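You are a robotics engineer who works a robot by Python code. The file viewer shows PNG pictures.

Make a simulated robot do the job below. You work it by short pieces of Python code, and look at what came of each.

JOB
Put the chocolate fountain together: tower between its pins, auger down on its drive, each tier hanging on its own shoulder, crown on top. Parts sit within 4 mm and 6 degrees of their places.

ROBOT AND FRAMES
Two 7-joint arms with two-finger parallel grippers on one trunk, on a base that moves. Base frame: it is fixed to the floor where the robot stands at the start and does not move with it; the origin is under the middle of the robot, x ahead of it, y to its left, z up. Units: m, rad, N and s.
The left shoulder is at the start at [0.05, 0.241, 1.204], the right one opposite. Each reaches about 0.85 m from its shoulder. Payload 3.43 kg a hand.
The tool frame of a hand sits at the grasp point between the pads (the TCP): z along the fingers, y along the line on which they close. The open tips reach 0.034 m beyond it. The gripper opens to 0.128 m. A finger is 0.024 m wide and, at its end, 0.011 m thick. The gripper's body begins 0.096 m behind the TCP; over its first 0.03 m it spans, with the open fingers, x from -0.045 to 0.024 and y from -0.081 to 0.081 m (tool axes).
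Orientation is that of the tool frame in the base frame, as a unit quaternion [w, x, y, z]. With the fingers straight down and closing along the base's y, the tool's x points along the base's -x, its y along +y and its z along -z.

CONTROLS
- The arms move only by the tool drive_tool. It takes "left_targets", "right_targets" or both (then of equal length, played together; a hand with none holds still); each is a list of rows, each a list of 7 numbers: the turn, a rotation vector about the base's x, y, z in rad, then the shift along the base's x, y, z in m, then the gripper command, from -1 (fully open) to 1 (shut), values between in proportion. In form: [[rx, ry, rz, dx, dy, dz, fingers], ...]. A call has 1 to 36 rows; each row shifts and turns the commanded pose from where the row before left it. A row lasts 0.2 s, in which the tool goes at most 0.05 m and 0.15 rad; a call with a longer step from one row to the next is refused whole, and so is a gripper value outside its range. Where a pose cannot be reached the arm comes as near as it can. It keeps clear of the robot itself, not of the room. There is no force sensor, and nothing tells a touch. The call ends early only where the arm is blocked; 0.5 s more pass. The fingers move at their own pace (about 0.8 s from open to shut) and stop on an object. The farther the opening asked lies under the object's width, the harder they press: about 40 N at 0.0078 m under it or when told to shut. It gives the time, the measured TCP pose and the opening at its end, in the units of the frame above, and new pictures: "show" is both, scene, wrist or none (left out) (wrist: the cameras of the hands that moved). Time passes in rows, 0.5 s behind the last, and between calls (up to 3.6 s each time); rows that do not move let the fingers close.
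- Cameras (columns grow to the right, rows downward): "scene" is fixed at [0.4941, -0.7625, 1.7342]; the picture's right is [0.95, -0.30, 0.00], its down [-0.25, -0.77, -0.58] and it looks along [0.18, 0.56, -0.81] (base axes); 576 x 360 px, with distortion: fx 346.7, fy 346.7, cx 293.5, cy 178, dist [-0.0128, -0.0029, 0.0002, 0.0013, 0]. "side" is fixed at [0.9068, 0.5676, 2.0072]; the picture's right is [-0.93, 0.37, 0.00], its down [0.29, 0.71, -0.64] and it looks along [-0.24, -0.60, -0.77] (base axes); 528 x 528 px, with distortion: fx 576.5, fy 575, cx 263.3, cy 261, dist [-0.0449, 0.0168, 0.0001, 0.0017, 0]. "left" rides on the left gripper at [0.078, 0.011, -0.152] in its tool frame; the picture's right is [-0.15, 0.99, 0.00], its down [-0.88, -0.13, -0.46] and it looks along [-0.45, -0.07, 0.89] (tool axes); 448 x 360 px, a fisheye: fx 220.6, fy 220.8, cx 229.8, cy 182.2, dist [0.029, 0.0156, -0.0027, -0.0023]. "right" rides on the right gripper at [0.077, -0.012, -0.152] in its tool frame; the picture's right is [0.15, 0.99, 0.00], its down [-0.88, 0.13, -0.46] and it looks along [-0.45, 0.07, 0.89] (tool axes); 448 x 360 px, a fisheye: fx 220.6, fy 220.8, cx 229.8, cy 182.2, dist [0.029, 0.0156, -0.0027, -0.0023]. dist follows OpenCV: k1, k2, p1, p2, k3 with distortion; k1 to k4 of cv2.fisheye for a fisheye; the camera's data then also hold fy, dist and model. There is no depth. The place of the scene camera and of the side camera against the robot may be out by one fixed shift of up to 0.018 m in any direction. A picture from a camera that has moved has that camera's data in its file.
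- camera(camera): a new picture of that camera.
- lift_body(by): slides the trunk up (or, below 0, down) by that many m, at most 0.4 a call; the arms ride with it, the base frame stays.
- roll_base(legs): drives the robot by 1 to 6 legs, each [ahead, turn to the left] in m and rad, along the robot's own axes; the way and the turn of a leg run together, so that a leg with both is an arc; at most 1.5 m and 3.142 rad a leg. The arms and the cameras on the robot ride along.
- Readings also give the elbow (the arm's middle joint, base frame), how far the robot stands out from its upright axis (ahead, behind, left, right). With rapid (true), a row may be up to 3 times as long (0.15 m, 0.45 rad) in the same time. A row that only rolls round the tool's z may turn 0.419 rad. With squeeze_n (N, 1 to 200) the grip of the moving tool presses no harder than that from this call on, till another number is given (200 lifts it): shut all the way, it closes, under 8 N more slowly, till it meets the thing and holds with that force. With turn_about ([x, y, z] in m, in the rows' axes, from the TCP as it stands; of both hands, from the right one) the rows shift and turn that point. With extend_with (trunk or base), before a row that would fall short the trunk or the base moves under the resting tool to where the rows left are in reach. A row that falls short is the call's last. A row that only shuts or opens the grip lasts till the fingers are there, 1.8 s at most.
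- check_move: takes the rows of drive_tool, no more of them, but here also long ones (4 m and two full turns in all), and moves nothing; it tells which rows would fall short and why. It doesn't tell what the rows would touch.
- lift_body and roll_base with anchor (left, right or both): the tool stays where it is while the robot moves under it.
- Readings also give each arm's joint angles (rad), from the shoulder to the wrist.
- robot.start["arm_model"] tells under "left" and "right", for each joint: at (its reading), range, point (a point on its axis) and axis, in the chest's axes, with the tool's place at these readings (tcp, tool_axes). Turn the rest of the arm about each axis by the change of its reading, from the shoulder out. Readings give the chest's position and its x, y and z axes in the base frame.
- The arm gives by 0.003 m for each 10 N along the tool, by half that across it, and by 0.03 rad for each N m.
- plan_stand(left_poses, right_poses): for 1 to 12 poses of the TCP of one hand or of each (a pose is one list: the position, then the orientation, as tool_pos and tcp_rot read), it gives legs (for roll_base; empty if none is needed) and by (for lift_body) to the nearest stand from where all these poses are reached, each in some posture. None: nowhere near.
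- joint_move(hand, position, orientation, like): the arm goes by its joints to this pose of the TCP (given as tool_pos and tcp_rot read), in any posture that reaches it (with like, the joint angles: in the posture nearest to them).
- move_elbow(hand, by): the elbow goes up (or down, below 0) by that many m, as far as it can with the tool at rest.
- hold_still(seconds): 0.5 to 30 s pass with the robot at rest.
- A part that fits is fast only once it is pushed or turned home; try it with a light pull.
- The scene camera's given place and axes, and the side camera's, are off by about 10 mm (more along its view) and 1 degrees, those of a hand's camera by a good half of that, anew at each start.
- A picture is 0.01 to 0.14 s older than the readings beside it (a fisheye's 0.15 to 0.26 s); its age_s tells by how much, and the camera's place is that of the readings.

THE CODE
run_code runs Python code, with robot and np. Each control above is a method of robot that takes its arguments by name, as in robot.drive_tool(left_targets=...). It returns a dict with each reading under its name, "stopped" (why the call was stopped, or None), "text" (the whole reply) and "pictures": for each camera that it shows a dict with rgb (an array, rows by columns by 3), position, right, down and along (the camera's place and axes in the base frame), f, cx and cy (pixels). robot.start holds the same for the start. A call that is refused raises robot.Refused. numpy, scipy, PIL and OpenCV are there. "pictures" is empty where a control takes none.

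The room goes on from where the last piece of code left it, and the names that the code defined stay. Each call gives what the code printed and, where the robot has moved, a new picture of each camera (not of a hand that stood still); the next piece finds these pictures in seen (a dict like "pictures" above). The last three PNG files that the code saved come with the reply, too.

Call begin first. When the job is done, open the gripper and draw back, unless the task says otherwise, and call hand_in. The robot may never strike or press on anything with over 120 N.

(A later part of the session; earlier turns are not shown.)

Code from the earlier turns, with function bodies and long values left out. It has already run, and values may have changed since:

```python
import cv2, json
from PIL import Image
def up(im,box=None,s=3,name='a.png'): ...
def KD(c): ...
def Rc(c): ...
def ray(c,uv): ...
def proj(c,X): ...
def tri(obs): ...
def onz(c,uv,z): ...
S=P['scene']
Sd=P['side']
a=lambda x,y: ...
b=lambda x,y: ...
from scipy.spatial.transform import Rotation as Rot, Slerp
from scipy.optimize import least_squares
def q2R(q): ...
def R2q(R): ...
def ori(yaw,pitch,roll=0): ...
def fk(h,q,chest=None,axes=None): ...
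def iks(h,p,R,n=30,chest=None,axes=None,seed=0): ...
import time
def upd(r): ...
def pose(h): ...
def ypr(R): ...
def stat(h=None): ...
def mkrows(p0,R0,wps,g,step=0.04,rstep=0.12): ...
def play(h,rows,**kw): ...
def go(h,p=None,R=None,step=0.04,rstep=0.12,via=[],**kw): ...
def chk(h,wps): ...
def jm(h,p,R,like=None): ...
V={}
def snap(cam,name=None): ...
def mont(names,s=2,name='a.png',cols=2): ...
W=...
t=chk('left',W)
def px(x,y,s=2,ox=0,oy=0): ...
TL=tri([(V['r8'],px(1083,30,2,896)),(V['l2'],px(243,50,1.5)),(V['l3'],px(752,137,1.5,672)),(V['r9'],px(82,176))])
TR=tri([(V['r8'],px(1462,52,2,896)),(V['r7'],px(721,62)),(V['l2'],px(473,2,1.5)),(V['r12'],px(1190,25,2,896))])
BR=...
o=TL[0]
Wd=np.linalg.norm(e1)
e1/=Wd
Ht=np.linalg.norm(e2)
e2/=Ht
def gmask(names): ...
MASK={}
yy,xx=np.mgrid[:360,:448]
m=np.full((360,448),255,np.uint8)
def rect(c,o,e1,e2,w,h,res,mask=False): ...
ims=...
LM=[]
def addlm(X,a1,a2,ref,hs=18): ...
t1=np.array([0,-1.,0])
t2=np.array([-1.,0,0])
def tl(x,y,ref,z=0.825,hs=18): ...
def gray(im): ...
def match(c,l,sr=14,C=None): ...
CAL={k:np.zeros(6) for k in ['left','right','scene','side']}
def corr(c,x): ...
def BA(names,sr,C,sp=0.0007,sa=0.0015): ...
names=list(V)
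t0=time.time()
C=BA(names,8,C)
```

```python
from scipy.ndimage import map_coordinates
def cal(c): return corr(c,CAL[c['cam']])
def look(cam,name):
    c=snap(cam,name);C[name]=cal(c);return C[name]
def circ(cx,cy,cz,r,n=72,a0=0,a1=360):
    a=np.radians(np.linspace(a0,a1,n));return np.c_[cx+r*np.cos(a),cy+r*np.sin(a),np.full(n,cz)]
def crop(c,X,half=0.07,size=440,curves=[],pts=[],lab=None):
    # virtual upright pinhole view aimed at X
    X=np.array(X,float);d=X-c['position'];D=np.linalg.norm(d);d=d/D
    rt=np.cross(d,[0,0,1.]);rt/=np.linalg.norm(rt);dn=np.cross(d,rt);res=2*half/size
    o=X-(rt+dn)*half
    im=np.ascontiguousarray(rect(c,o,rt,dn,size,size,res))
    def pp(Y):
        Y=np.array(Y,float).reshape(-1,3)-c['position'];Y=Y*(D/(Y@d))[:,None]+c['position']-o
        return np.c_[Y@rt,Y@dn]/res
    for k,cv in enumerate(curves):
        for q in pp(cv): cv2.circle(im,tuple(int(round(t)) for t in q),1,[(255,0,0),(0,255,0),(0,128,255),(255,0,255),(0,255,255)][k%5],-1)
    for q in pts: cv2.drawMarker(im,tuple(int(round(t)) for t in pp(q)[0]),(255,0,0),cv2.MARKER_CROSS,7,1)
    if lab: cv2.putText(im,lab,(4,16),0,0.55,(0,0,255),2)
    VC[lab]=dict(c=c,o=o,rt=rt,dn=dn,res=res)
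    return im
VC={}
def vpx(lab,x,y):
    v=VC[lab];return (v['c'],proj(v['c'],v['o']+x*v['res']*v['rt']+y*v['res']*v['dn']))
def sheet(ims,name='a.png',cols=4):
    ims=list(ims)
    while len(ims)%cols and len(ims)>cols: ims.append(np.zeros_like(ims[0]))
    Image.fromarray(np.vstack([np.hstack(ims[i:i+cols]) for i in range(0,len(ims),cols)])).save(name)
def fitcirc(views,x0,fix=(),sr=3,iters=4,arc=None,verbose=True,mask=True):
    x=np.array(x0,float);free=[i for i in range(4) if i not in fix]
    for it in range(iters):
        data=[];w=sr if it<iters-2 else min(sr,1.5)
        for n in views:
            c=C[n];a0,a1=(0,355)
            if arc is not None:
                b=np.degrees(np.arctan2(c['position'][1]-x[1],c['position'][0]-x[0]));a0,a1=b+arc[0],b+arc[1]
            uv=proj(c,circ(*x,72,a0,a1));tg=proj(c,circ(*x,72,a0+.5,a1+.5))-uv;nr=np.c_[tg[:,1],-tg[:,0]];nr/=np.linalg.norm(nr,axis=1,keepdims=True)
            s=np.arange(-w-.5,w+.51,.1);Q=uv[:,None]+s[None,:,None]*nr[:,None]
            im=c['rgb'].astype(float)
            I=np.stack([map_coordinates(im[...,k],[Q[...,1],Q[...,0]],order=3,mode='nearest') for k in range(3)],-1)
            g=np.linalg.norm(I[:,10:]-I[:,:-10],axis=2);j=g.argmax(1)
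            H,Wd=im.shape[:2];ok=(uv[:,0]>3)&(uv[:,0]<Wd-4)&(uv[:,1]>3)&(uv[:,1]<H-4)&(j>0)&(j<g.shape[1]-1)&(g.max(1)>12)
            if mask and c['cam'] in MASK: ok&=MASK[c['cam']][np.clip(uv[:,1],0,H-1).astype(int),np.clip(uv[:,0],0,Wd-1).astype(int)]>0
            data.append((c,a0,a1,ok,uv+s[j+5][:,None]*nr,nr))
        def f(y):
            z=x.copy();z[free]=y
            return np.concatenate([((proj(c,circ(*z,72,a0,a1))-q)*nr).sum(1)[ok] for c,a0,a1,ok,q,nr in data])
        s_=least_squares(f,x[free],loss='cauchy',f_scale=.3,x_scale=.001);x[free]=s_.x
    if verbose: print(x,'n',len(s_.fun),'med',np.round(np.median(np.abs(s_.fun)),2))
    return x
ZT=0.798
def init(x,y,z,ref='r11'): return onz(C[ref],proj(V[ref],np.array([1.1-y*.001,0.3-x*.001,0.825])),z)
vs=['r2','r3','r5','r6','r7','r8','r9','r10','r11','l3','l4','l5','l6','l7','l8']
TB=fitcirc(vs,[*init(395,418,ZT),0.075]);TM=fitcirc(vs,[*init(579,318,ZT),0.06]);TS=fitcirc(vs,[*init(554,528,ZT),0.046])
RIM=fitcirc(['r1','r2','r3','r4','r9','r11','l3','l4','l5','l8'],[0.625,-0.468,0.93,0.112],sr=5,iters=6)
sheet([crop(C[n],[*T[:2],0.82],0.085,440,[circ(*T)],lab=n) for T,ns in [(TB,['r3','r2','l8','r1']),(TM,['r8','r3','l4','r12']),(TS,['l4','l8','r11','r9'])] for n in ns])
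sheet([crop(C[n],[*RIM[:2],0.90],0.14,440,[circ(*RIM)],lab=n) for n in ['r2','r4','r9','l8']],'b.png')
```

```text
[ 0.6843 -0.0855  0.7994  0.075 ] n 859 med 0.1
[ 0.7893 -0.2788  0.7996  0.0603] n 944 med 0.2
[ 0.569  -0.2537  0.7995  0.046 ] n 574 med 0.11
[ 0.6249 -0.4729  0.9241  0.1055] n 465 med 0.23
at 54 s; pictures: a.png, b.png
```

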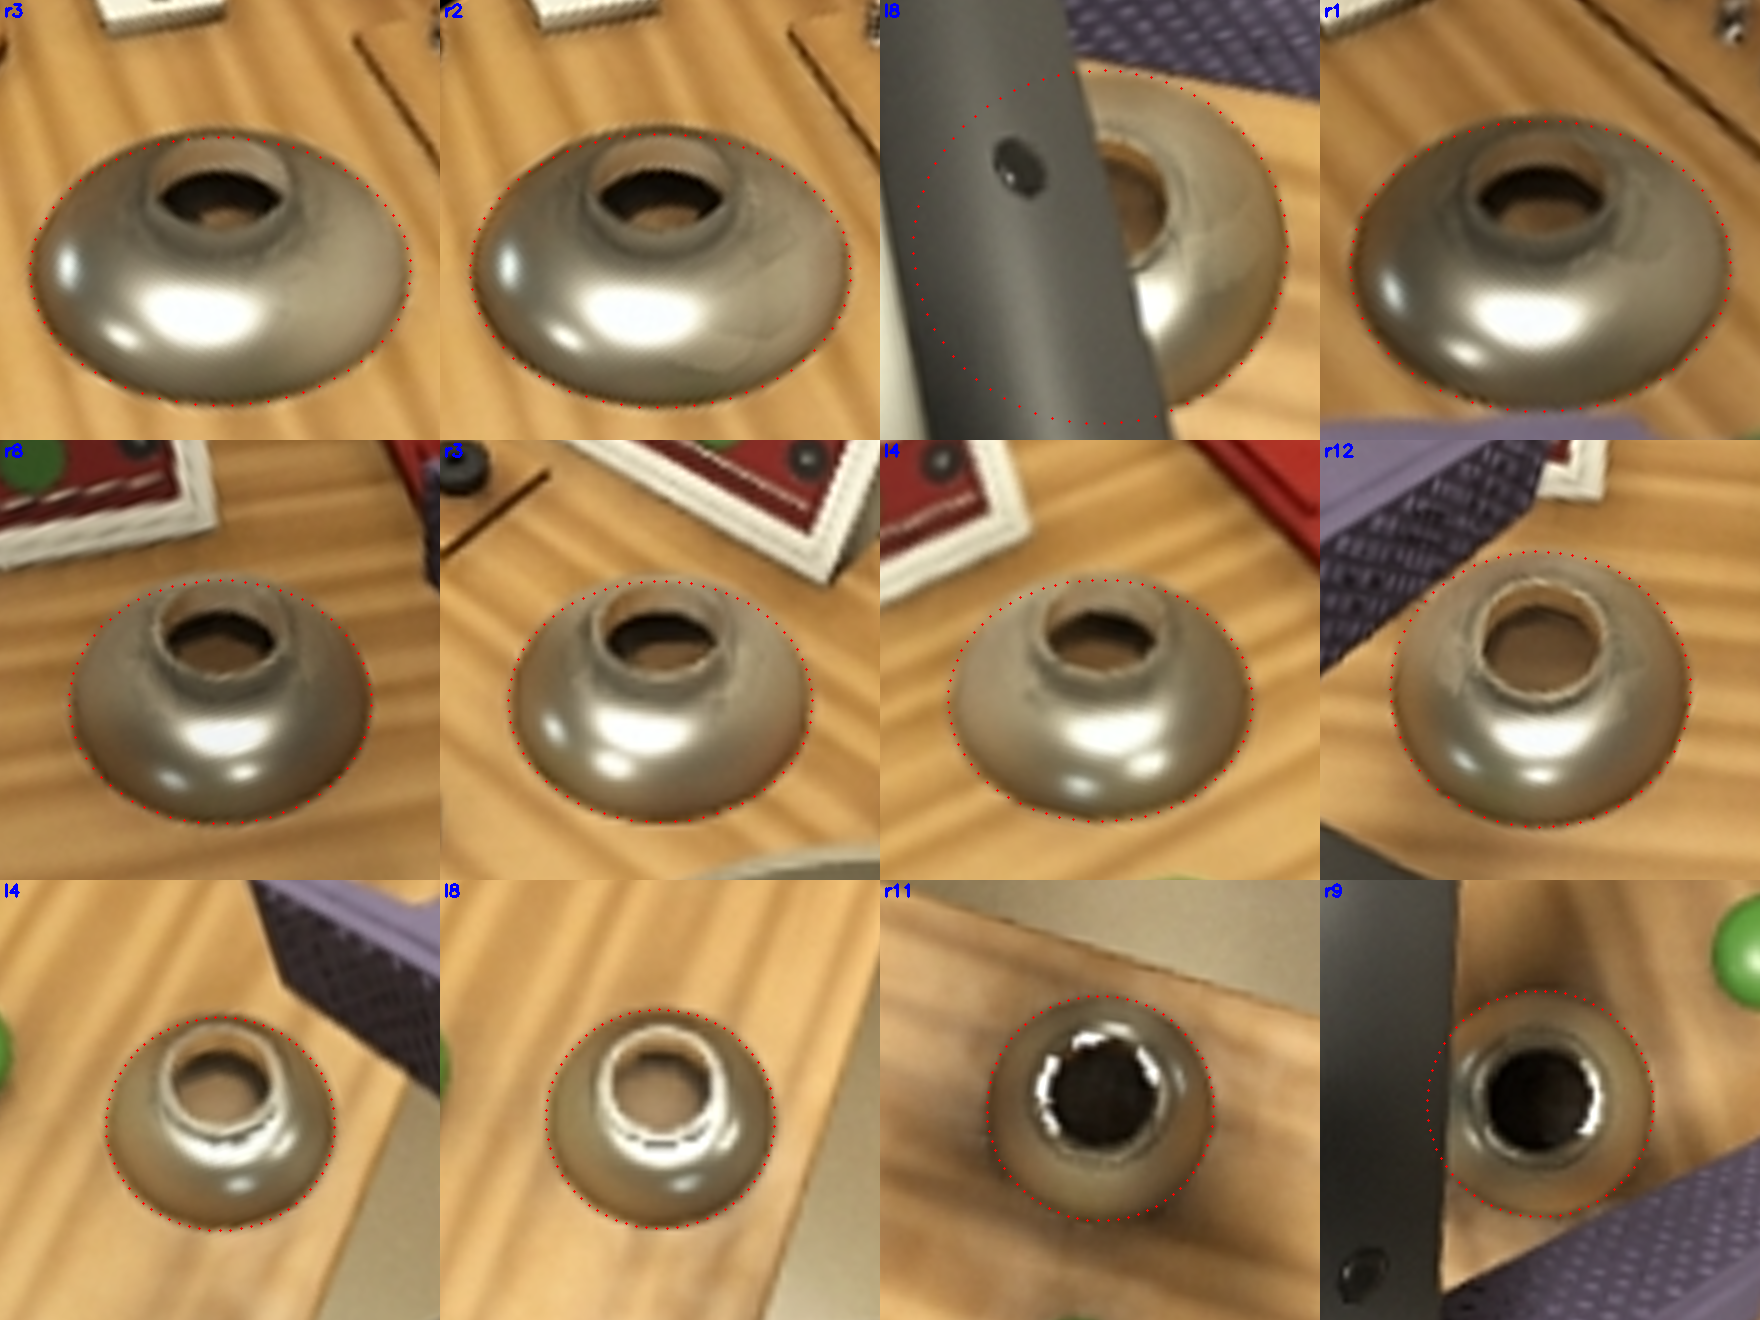

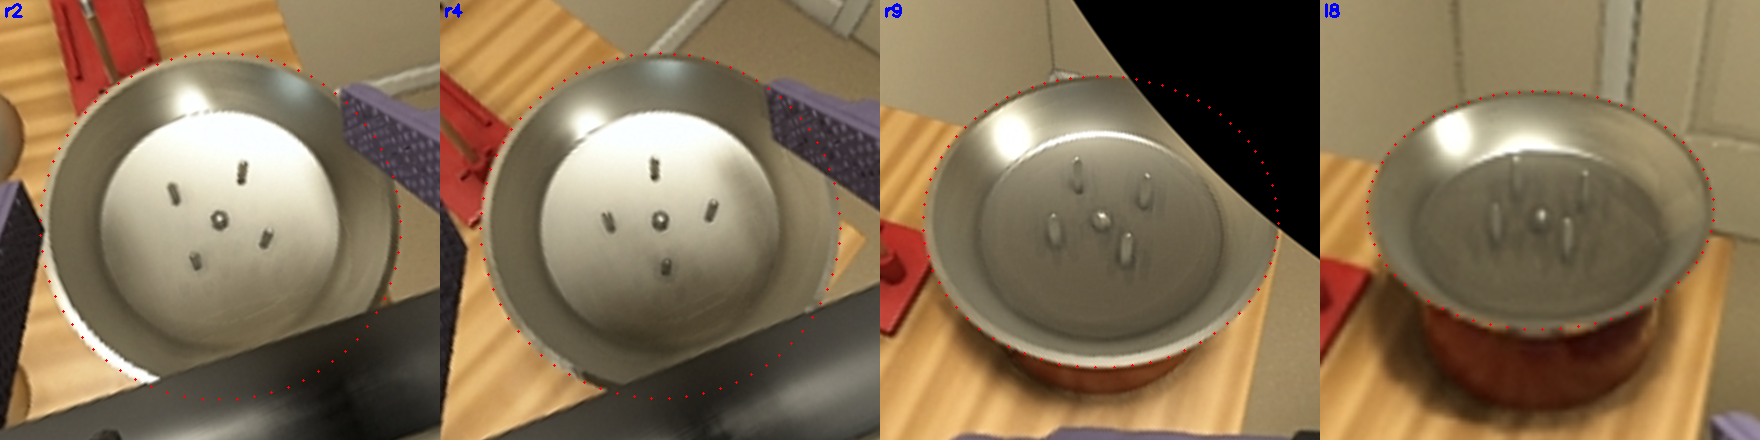

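```python
sheet([crop(C[n],[*RIM[:2],0.895],0.05,440,lab='p'+n) for n in ['r2','r3','r4','r1','r9','r11','l5','l8']],'a.png')
TW0=np.array([0.955,-0.535,0.91])
sheet([crop(C[n],TW0,0.14,600,lab='t'+n) for n in ['r12','r3','r8','r1','l8','S']],'b.png',3)
AU0=np.array([0.603,0.093,0.93])
sheet([crop(C[n],AU0,0.15,600,lab='a'+n) for n in ['r6','r7','l6','l1','Sd','S']],'c.png',3)
```

```text
at 54 s; pictures: a.png, b.png, c.png
```

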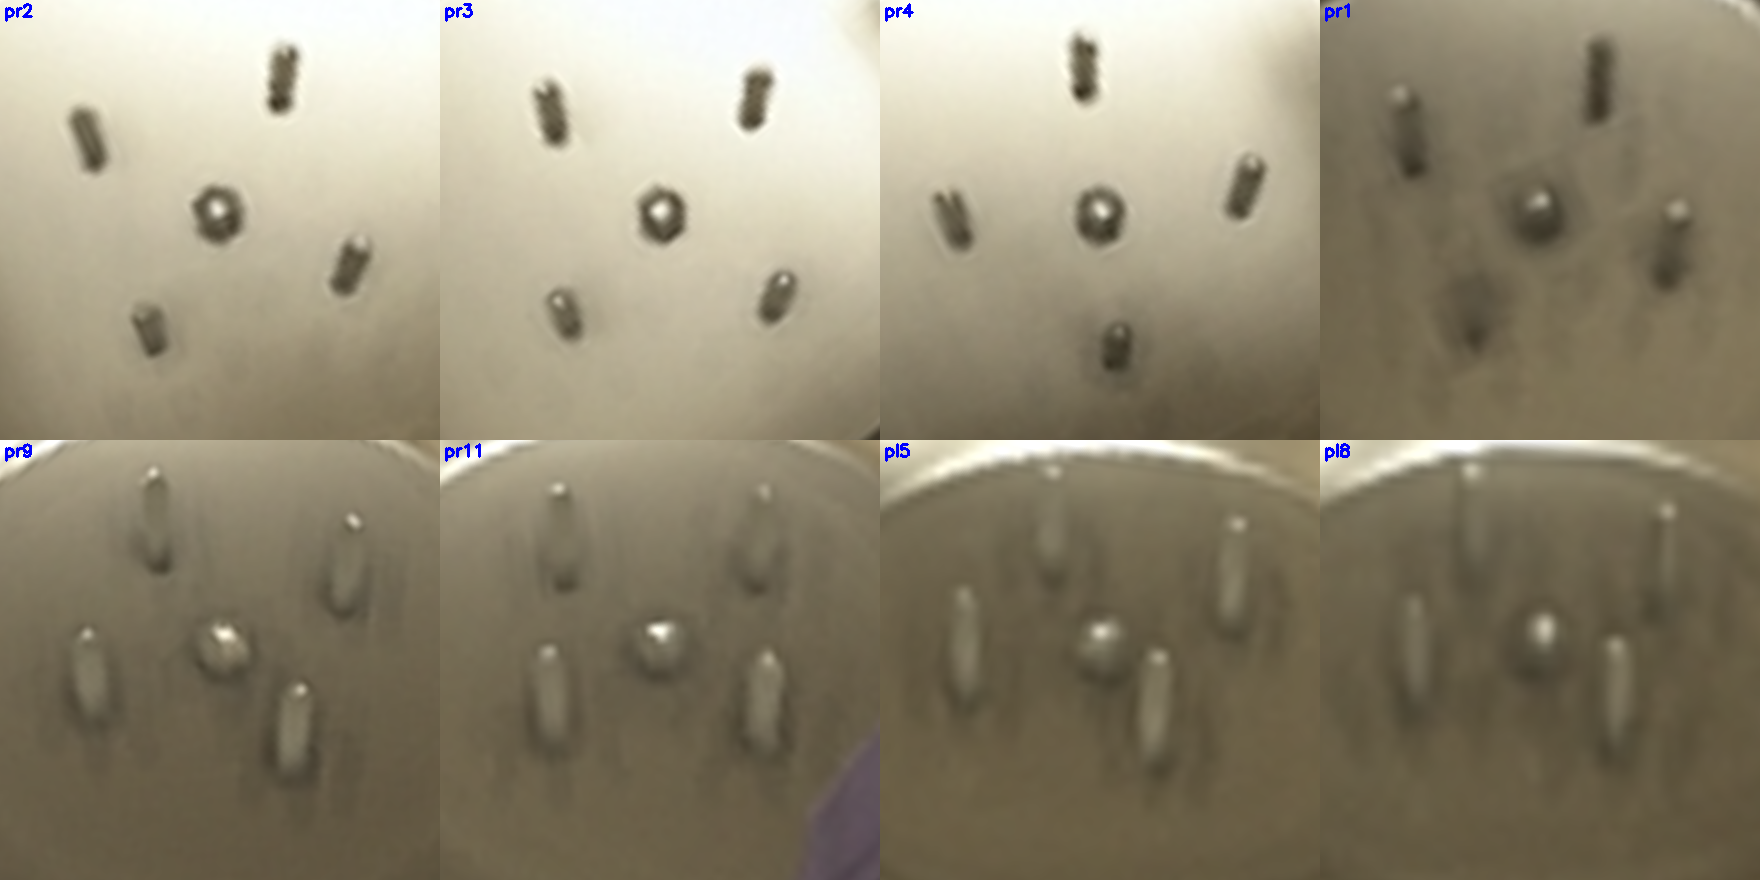

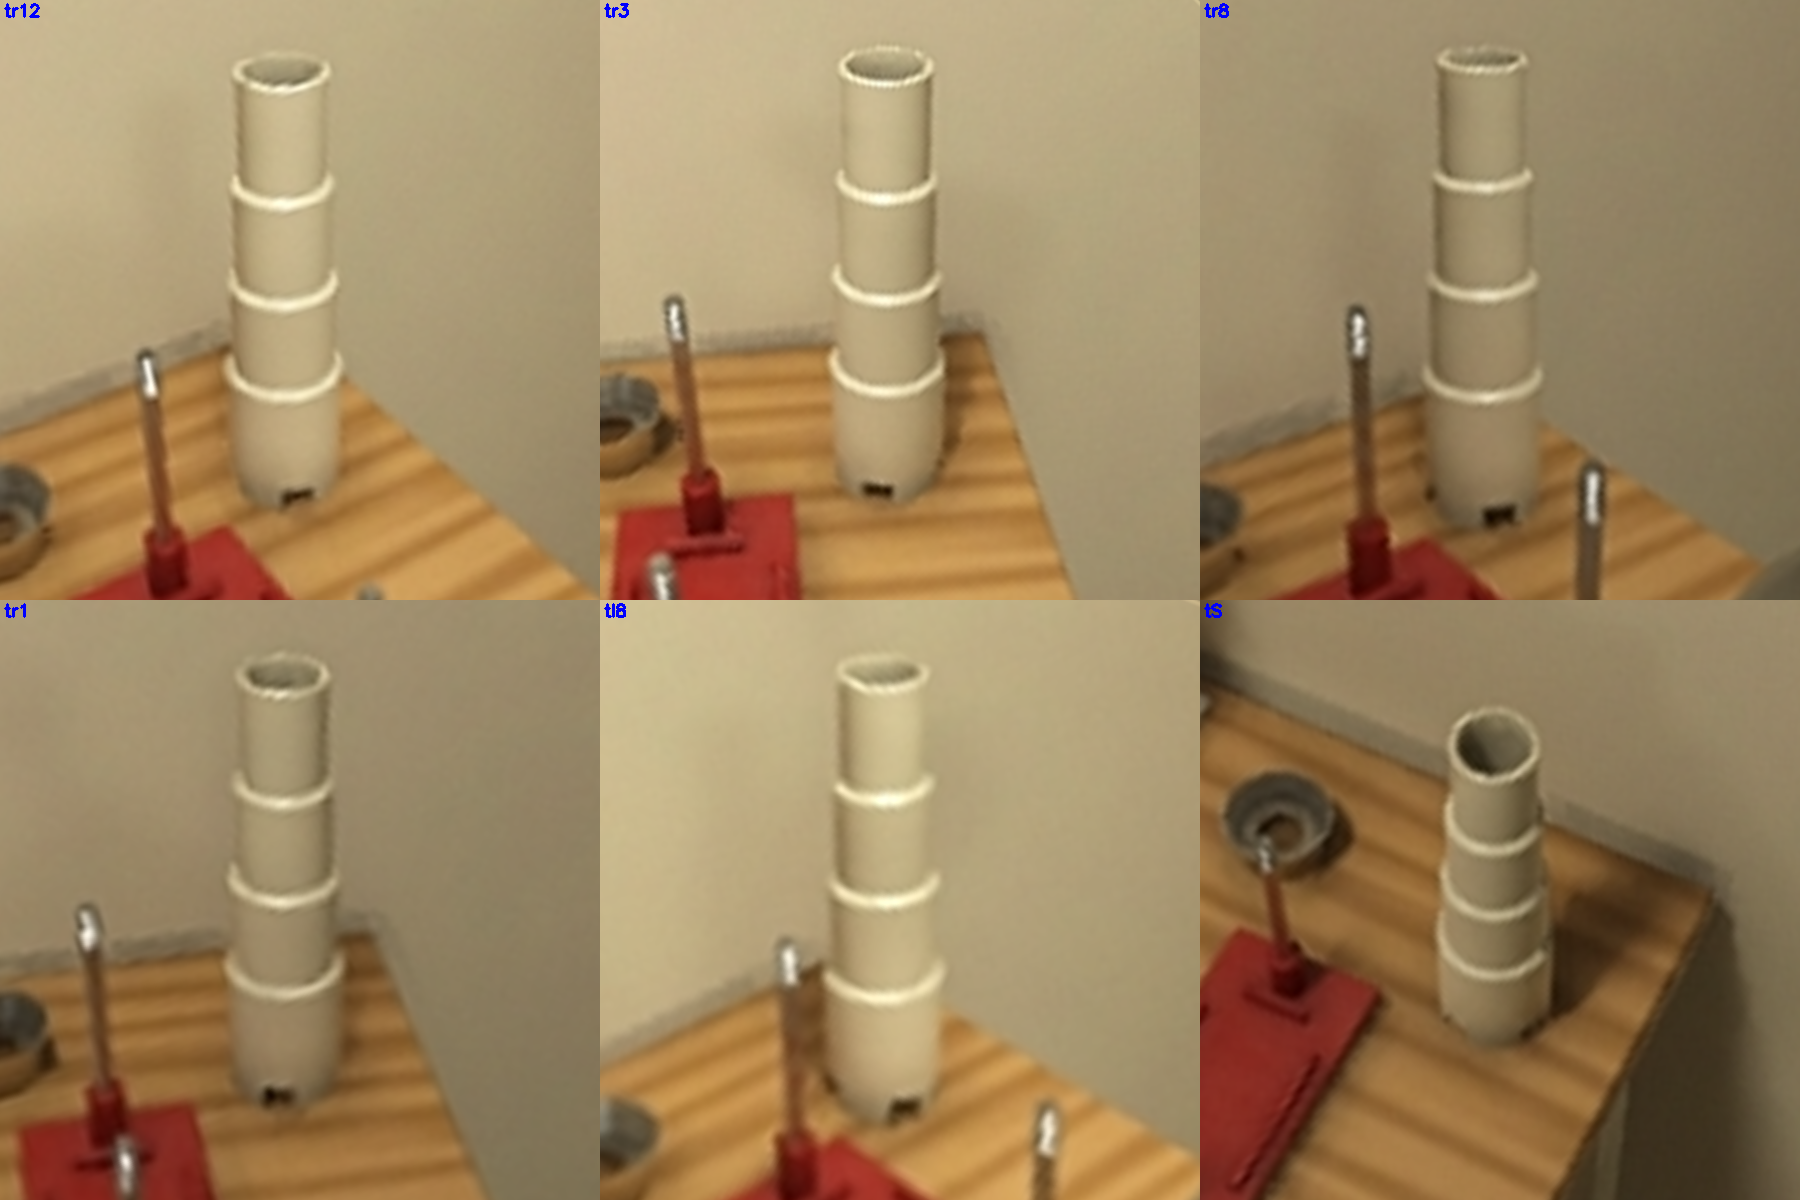

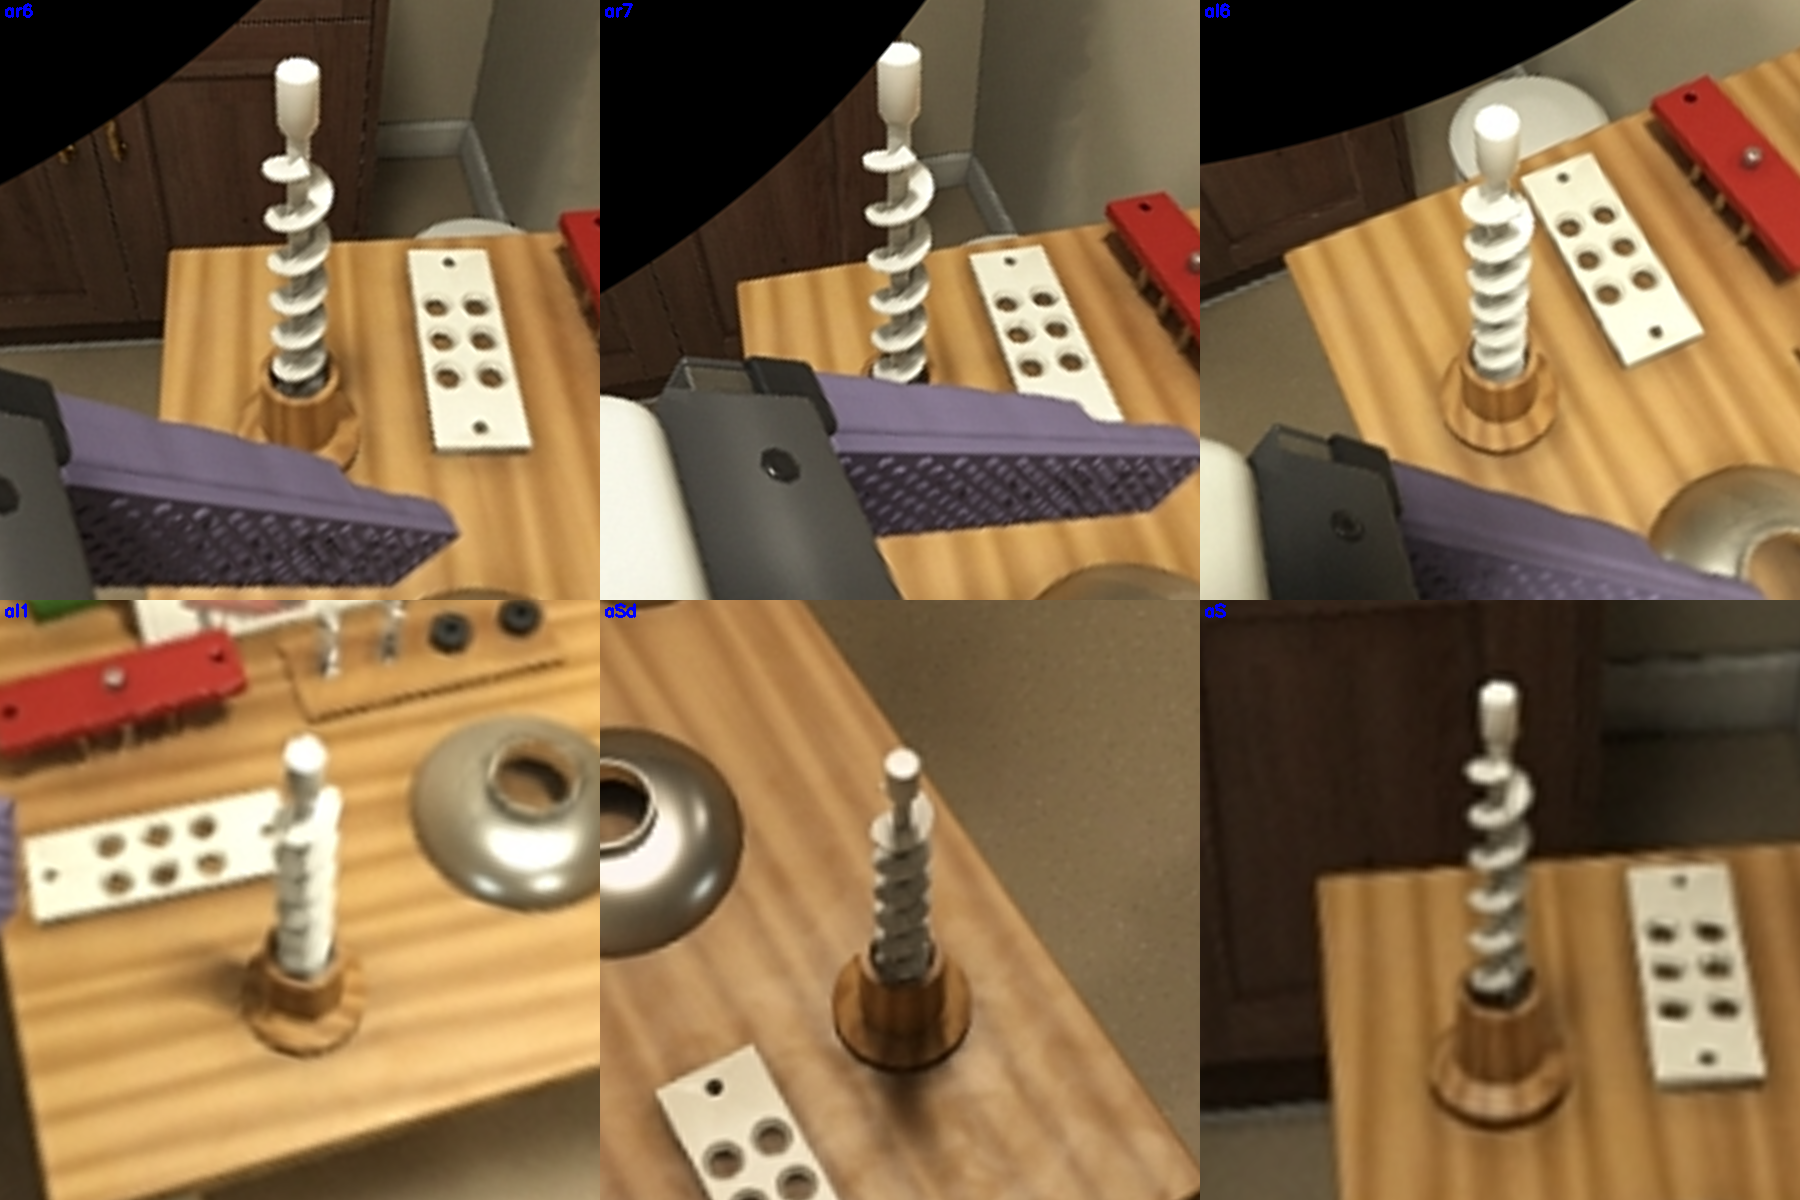

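```python
def T3(*o): 
    X,e=tri([vpx(*t) for t in o]);print(X,np.abs(e).max());return X
print('drive');T3(('pr2',219,215),('pr3',662-440,215),('pr4',1101-880,216),('pr9',224,650-440),('pr11',660-440,650-440),('pl5',1102-880,650-440))
print('pins top')
p1=T3(('pr2',84,118),('pr3',546-440,93),('pr4',950-880,200),('pr9',88,636-440),('pr11',548-440,654-440),('pl5',964-880,596-440))
p2=T3(('pr2',285,56),('pr3',760-440,79),('pr4',1084-880,46),('pr9',154,476-440),('pr11',559-440,492-440),('pl5',1052-880,470-440))
p3=T3(('pr2',358,246),('pr3',784-440,281),('pr4',1251-880,165),('pr9',353,522-440),('pr11',765-440,494-440),('pl5',1237-880,524-440))
p4=T3(('pr2',146,315),('pr3',560-440,300),('pr4',1120-880,332),('pr9',300,692-440),('pr11',768-440,660-440),('pl5',1158-880,658-440))
print((p1+p2+p3+p4)/4,np.linalg.norm(p1-p3),np.linalg.norm(p2-p4))
print('pin foot');T3(('pr2',280,102),('pr4',1085-880,92),('pr9',159,562-440),('pr11',566-440,580-440))
print('tower top');tt=T3(('tr12',282,73),('tr3',287,66),('tr8',282,60),('tr1',283,76),('tl8',282,73),('tS',293,145))
print('auger top');at=T3(('ar6',298,71),('ar7',299,53),('al6',297,122),('al1',305,155),('aSd',302,165),('aS',299,92))
FL=fitcirc(['r2','r3','r4','r1','r9','r11','l5','l8'],[0.625,-0.473,0.892,0.078],sr=3,iters=6)
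AS=fitcirc(['r11','l6','l1','l2','Sd','S','r3','r5'],[0.603,0.092,0.803,0.036],sr=3,iters=6,arc=(-90,90))
def prof(lab,axis,pts):
    # pixels on the silhouette or front of an upright part -> (r,z) in the plane through the axis
    out=[]
    for x,y in pts:
        c,uv=vpx(lab,x,y);d=ray(c,uv);p=c['position'];t=((np.array(axis[:2])-p[:2])@d[:2])/(d[:2]@d[:2]);X=p+t*d
        out.append((np.cross(X[:2]-axis[:2],d[:2]/np.linalg.norm(d[:2])),X[2]))
    return np.array(out)
print(prof('tr8',tt,[(237,60),(327,60),(233,176),(333,176),(228,276),(338,276),(223,374),(342,374),(228,490),(338,490)]))
print(prof('ar7',at,[(277,55),(321,55),(280,110),(319,110),(287,135),(311,135),(263,160),(334,185),(274,365)]))
```

```text
drive
[ 0.6248 -0.4731  0.8985] 0.4
pins top
[ 0.6464 -0.4503  0.9261] 0.5
[ 0.6468 -0.4946  0.9266] 1.0
[ 0.6025 -0.4957  0.9264] 0.5
[ 0.6018 -0.4508  0.9257] 0.7
[ 0.6244 -0.4729  0.9262] 0.06317433213028628 0.06281148106140505
pin foot
[ 0.6473 -0.4946  0.8958] 0.2
tower top
[ 0.9602 -0.5295  1.023 ] 0.7
auger top
[0.602  0.0925 1.0612] 0.7
[ 0.6271 -0.4737  0.8909  0.0785] n 437 med 0.4
[0.603  0.0946 0.8092 0.0392] n 515 med 0.3
[[-0.0195  1.0232]
 [ 0.0191  1.0231]
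 [-0.0224  0.971 ]
 [ 0.0223  0.9708]
 [-0.0257  0.9226]
 [ 0.0251  0.9222]
 [-0.0294  0.8717]
 [ 0.0277  0.8711]
 [-0.0285  0.806 ]
 [ 0.0266  0.8054]]
[[-0.0076  1.061 ]
 [ 0.0085  1.061 ]
 [-0.0069  1.0382]
 [ 0.0082  1.0382]
 [-0.0044  1.0268]
 [ 0.0052  1.0268]
 [-0.0144  1.0153]
 [ 0.0153  1.0026]
 [-0.0135  0.8797]]
at 54 s; pictures: none, as the robot has not moved
```

```python
B=np.array([0.6246,-0.473])
r=upd(robot.roll_base(legs=[[0.25,0]]));stat()
upd(robot.hold_still(seconds=1));look('right','r14');look('left','l10')
def refine(n,sr=6,verbose=True,sp=0.0006,sa=0.0015):
    c=cal(V[n]);o=[(l['X'],match(c,l,sr,C)) for l in LM];o=[t for t in o if t[1] is not None]
    if len(o)<4: print(n,'few',len(o));return
    X=np.array([t[0] for t in o]);U=np.array([t[1] for t in o])
    s=least_squares(lambda x:np.r_[(proj(corr(c,x),X)-U).ravel()/.15,x/np.array([sa]*3+[sp]*3)],np.zeros(6),loss='soft_l1',x_scale=.001)
    C[n]=corr(c,s.x)
    if verbose: print(n,len(o),'before',np.round(np.median(proj(c,X)-U,0),2),'corr',np.round(s.x*1000,1),'res',np.round(np.median(np.abs(proj(C[n],X)-U)),2))
refine('r14',10,sp=.003);refine('l10',10,sp=.003)
```

```text
left [ 0.7464 -0.0499  1.2024] ypr [-30.09  40.3   -0.14] open 0.1283 q [ 1.83  0.36 -1.34  1.9  -1.99  1.36  1.08] elb [0.5838, 0.3329, 1.2835]
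right [ 0.7657 -0.5586  1.1574] ypr [-0.04 39.79  0.36] open 0.1283 q [ 2.29  1.62 -1.92  1.66 -1.62  1.07  0.06] elb [0.3043, -0.5518, 1.2034]
base [0.2455, 0.0018, 0.002] chest [0.246, -0.0001, 1.2038] t 56.2
r14 19 before [0.15 0.4 ] corr [-1.   0.   0.1  0.7  0.7 -0.2] res 0.04
l10 25 before [ 0.24 -0.07] corr [-0.5  0.2  1.3  0.3 -0.6  0. ] res 0.04
at 57 s; pictures: scene, right, left, side
```

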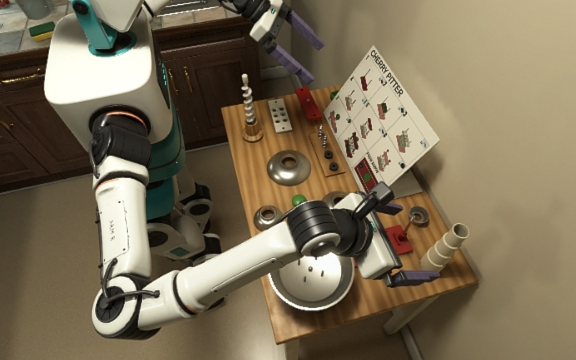

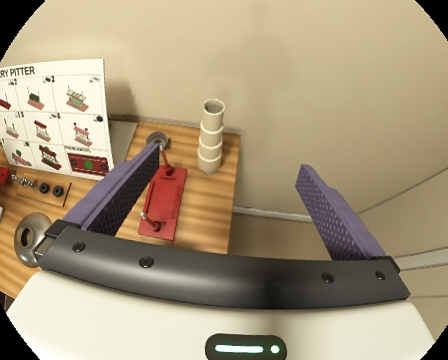

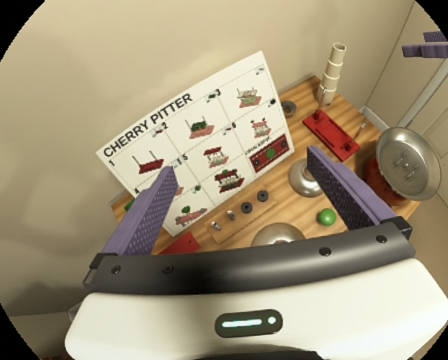

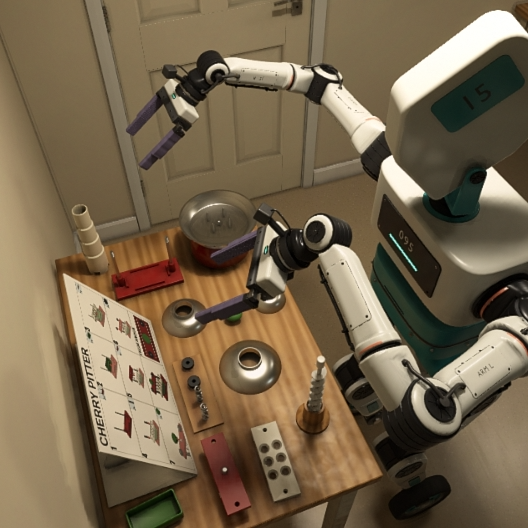

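```python
Rt=ori(-15,35)
W=[([0.88,-0.44,1.06],ori(0,45)),([0.87,-0.47,1.04],ori(-10,35)),([0.895,-0.512,1.03],Rt)]
t=chk('right',W+[([0.9602,-0.5295,0.997],Rt),([0.9602,-0.5295,0.95],Rt)]);print(t)
if t.startswith('every'):
  for i,(p,R) in enumerate(W):
    go('right',p,R); upd(robot.hold_still(seconds=0.5)); stat('right'); look('right','r%d'%(i+15));refine('r%d'%(i+15))
  CR0=tri([(C['r12'],px(1286,218,2,896)),(C['r3'],px(1480,148,2,896)),(C['S'],a(835,703))])[0];print(CR0)
  sheet([crop(C[n],CR0,0.05,440,lab='c'+n) for n in ['r14','r15','r16','r17','r12','l10','S','r8']],'a.png')
  mont(['r15','r17'],2,'b.png')
```

```text
every row is in reach
right [ 0.8802 -0.4379  1.0612] ypr [-0.36 45.08 -0.03] open 0.1283 q [ 2.03  1.17 -2.1   1.56 -1.75  0.75  0.52] elb [0.4242, -0.5195, 1.2552]
base [0.246, 0.0018, 0.002] chest [0.2465, 0.0002, 1.2022] t 59.2
r15 9 before [0.09 0.44] corr [-0.2  0.4 -0.4 -0.3  0.5  0.3] res 0.03
right [ 0.8703 -0.4714  1.0415] ypr [-9.6  35.15  0.32] open 0.1283 q [ 1.94  1.27 -2.1   1.7  -2.28  0.66  1.01] elb [0.4011, -0.5316, 1.2305]
base [0.246, 0.0018, 0.002] chest [0.2464, 0.0002, 1.2022] t 60.7
r16 6 before [0.5  0.09] corr [ 0.3  1.5  0.3 -0.1  0.2  0.4] res 0.06
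right [ 0.8941 -0.5114  1.0288] ypr [-14.86  34.71  -0.13] open 0.1283 q [ 1.87  1.21 -2.09  1.53 -2.28  0.62  1.06] elb [0.4215, -0.5255, 1.227]
base [0.246, 0.0018, 0.002] chest [0.2464, 0.0002, 1.2022] t 62.2
r17 few 2
[ 0.9998 -0.3857  0.8197]
at 62 s; pictures: scene, right, side, a.png, b.png
```

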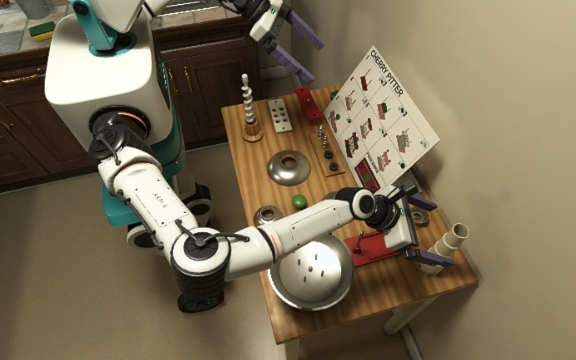

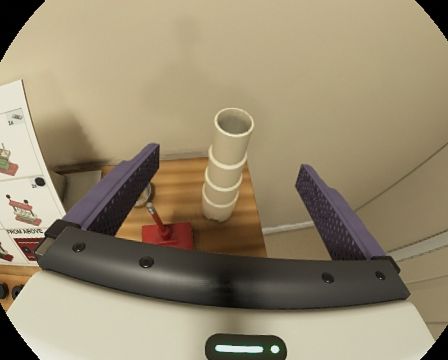

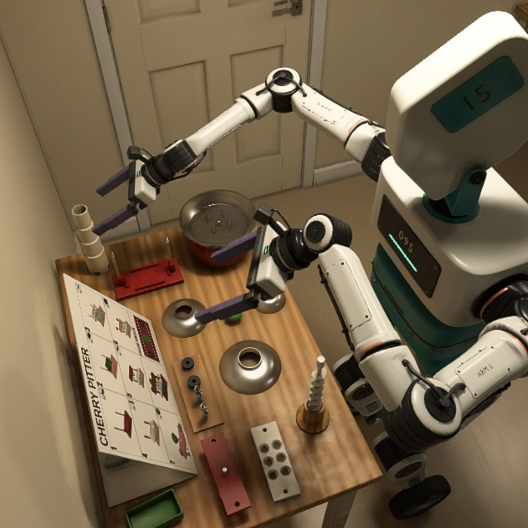

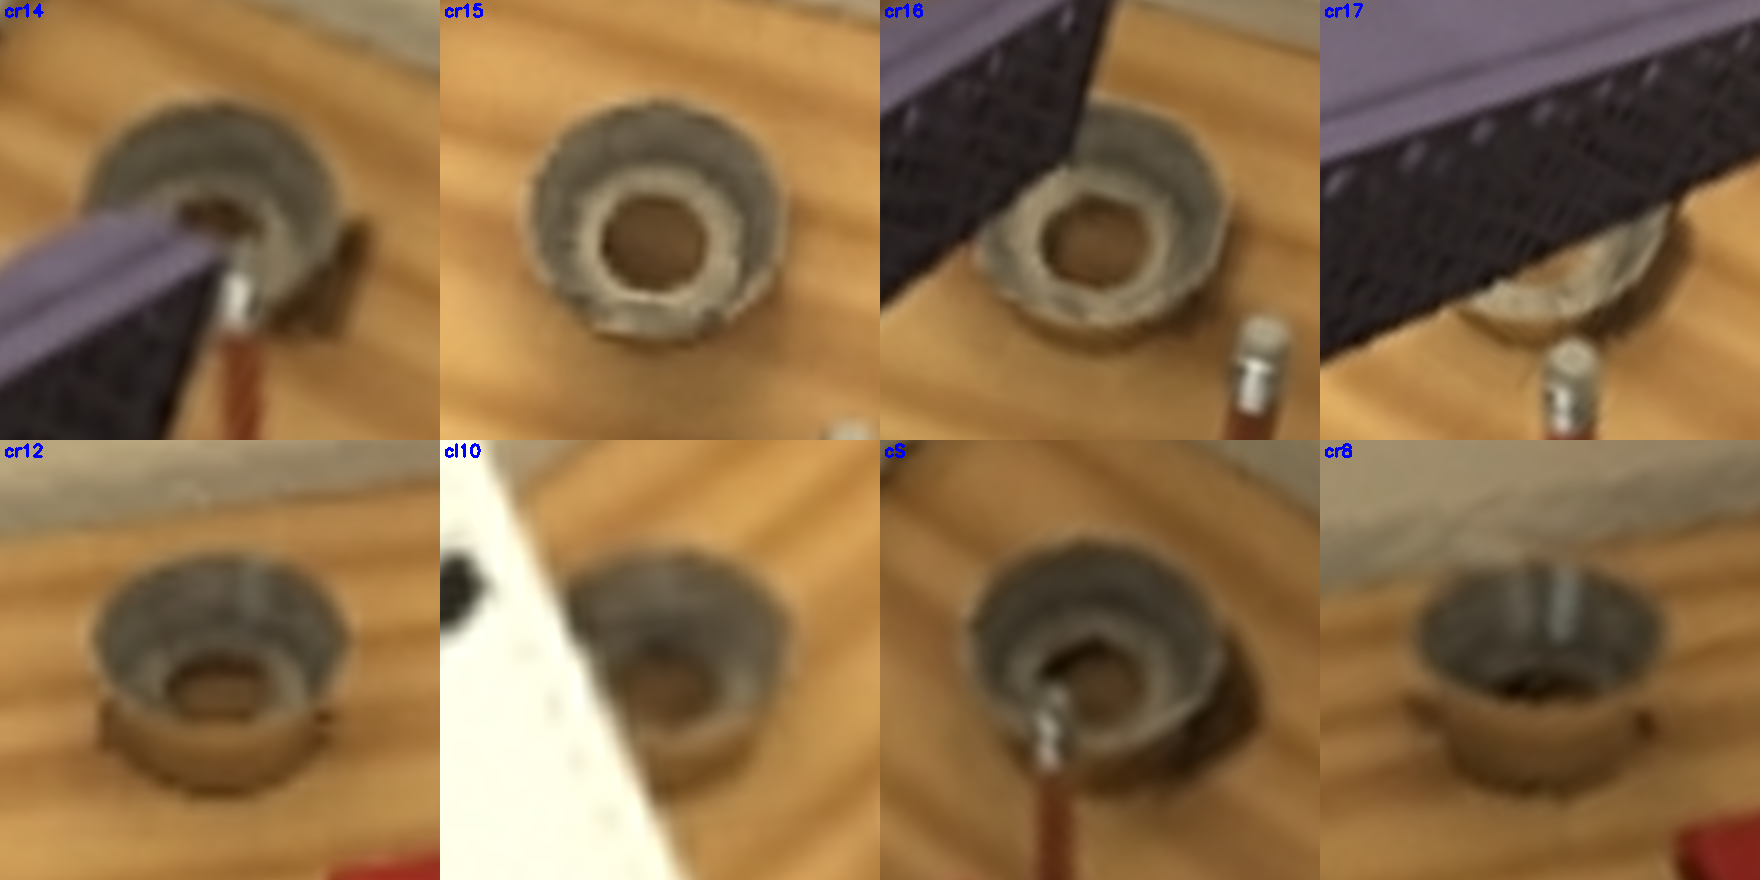

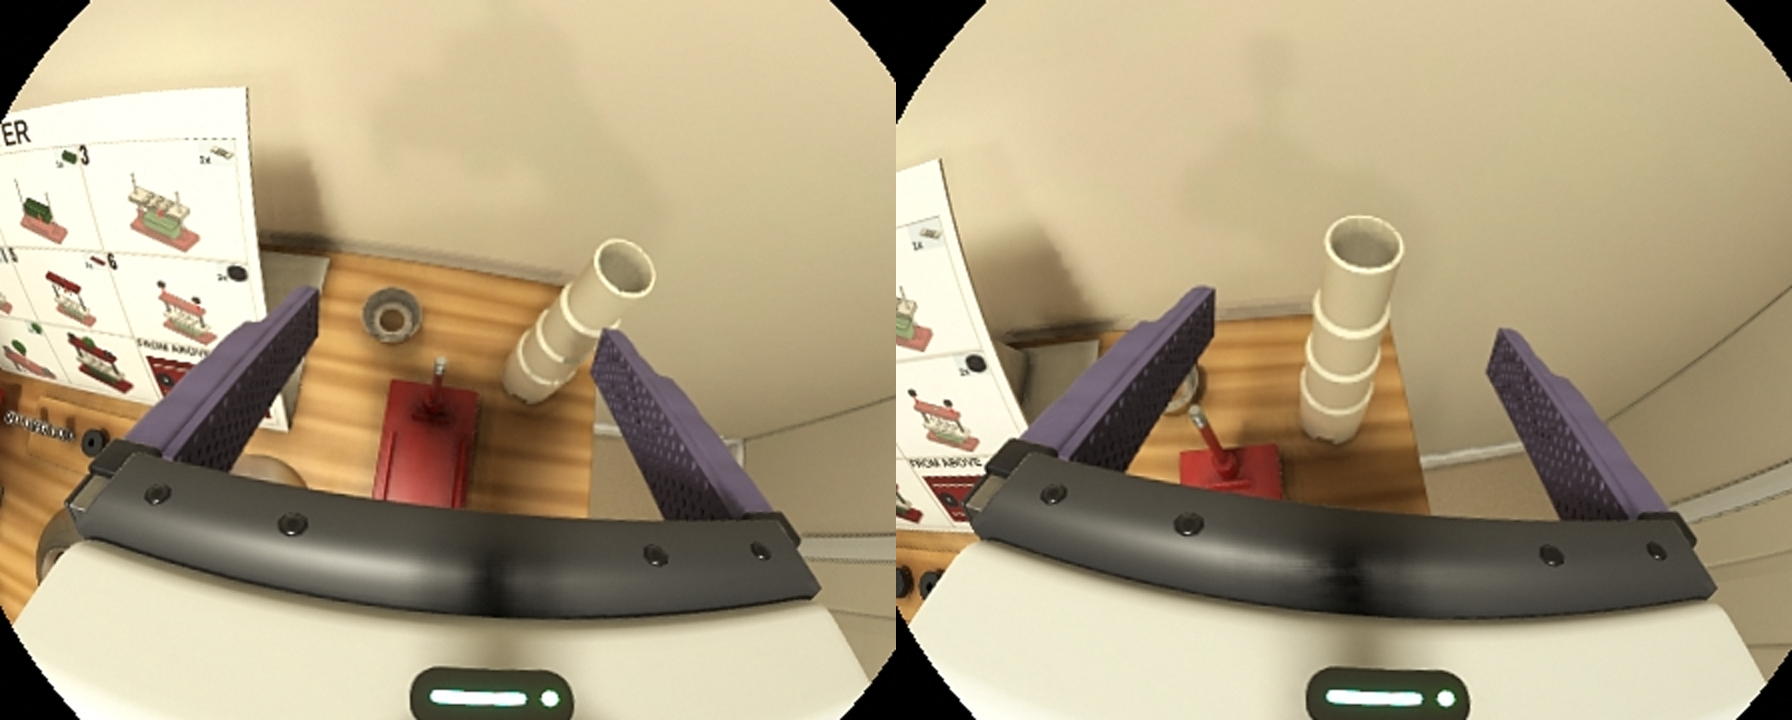

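```python
TT=fitcirc(['r14','r15','r16','r17','r12','l10'],[0.9602,-0.5295,1.023,0.0175],sr=2)
rings=[(1.023,0.0185),(0.971,0.0215),(0.922,0.0245),(0.871,0.0275),(0.798,0.0275)]
sheet([crop(C[n],[*TT[:2],0.95],0.11,800,[circ(*TT[:2],z,r,36) for z,r in rings],lab='t'+n) for n in ['r15','r17']],'a.png')
sheet([crop(C[n],[*TT[:2],1.0],0.05,600,[],lab='u'+n) for n in ['r15','r16','r17']],'b.png')
print(T3(('cr15',216,220),('cr16',220,210),('cr12',221,197),('cS',213,205),('cr8',220,192)))
```

```text
[ 0.9604 -0.5297  1.0244  0.0166] n 423 med 0.41
[ 0.997  -0.3856  0.8288] 0.7
[ 0.997  -0.3856  0.8288]
at 62 s; pictures: a.png, b.png
```

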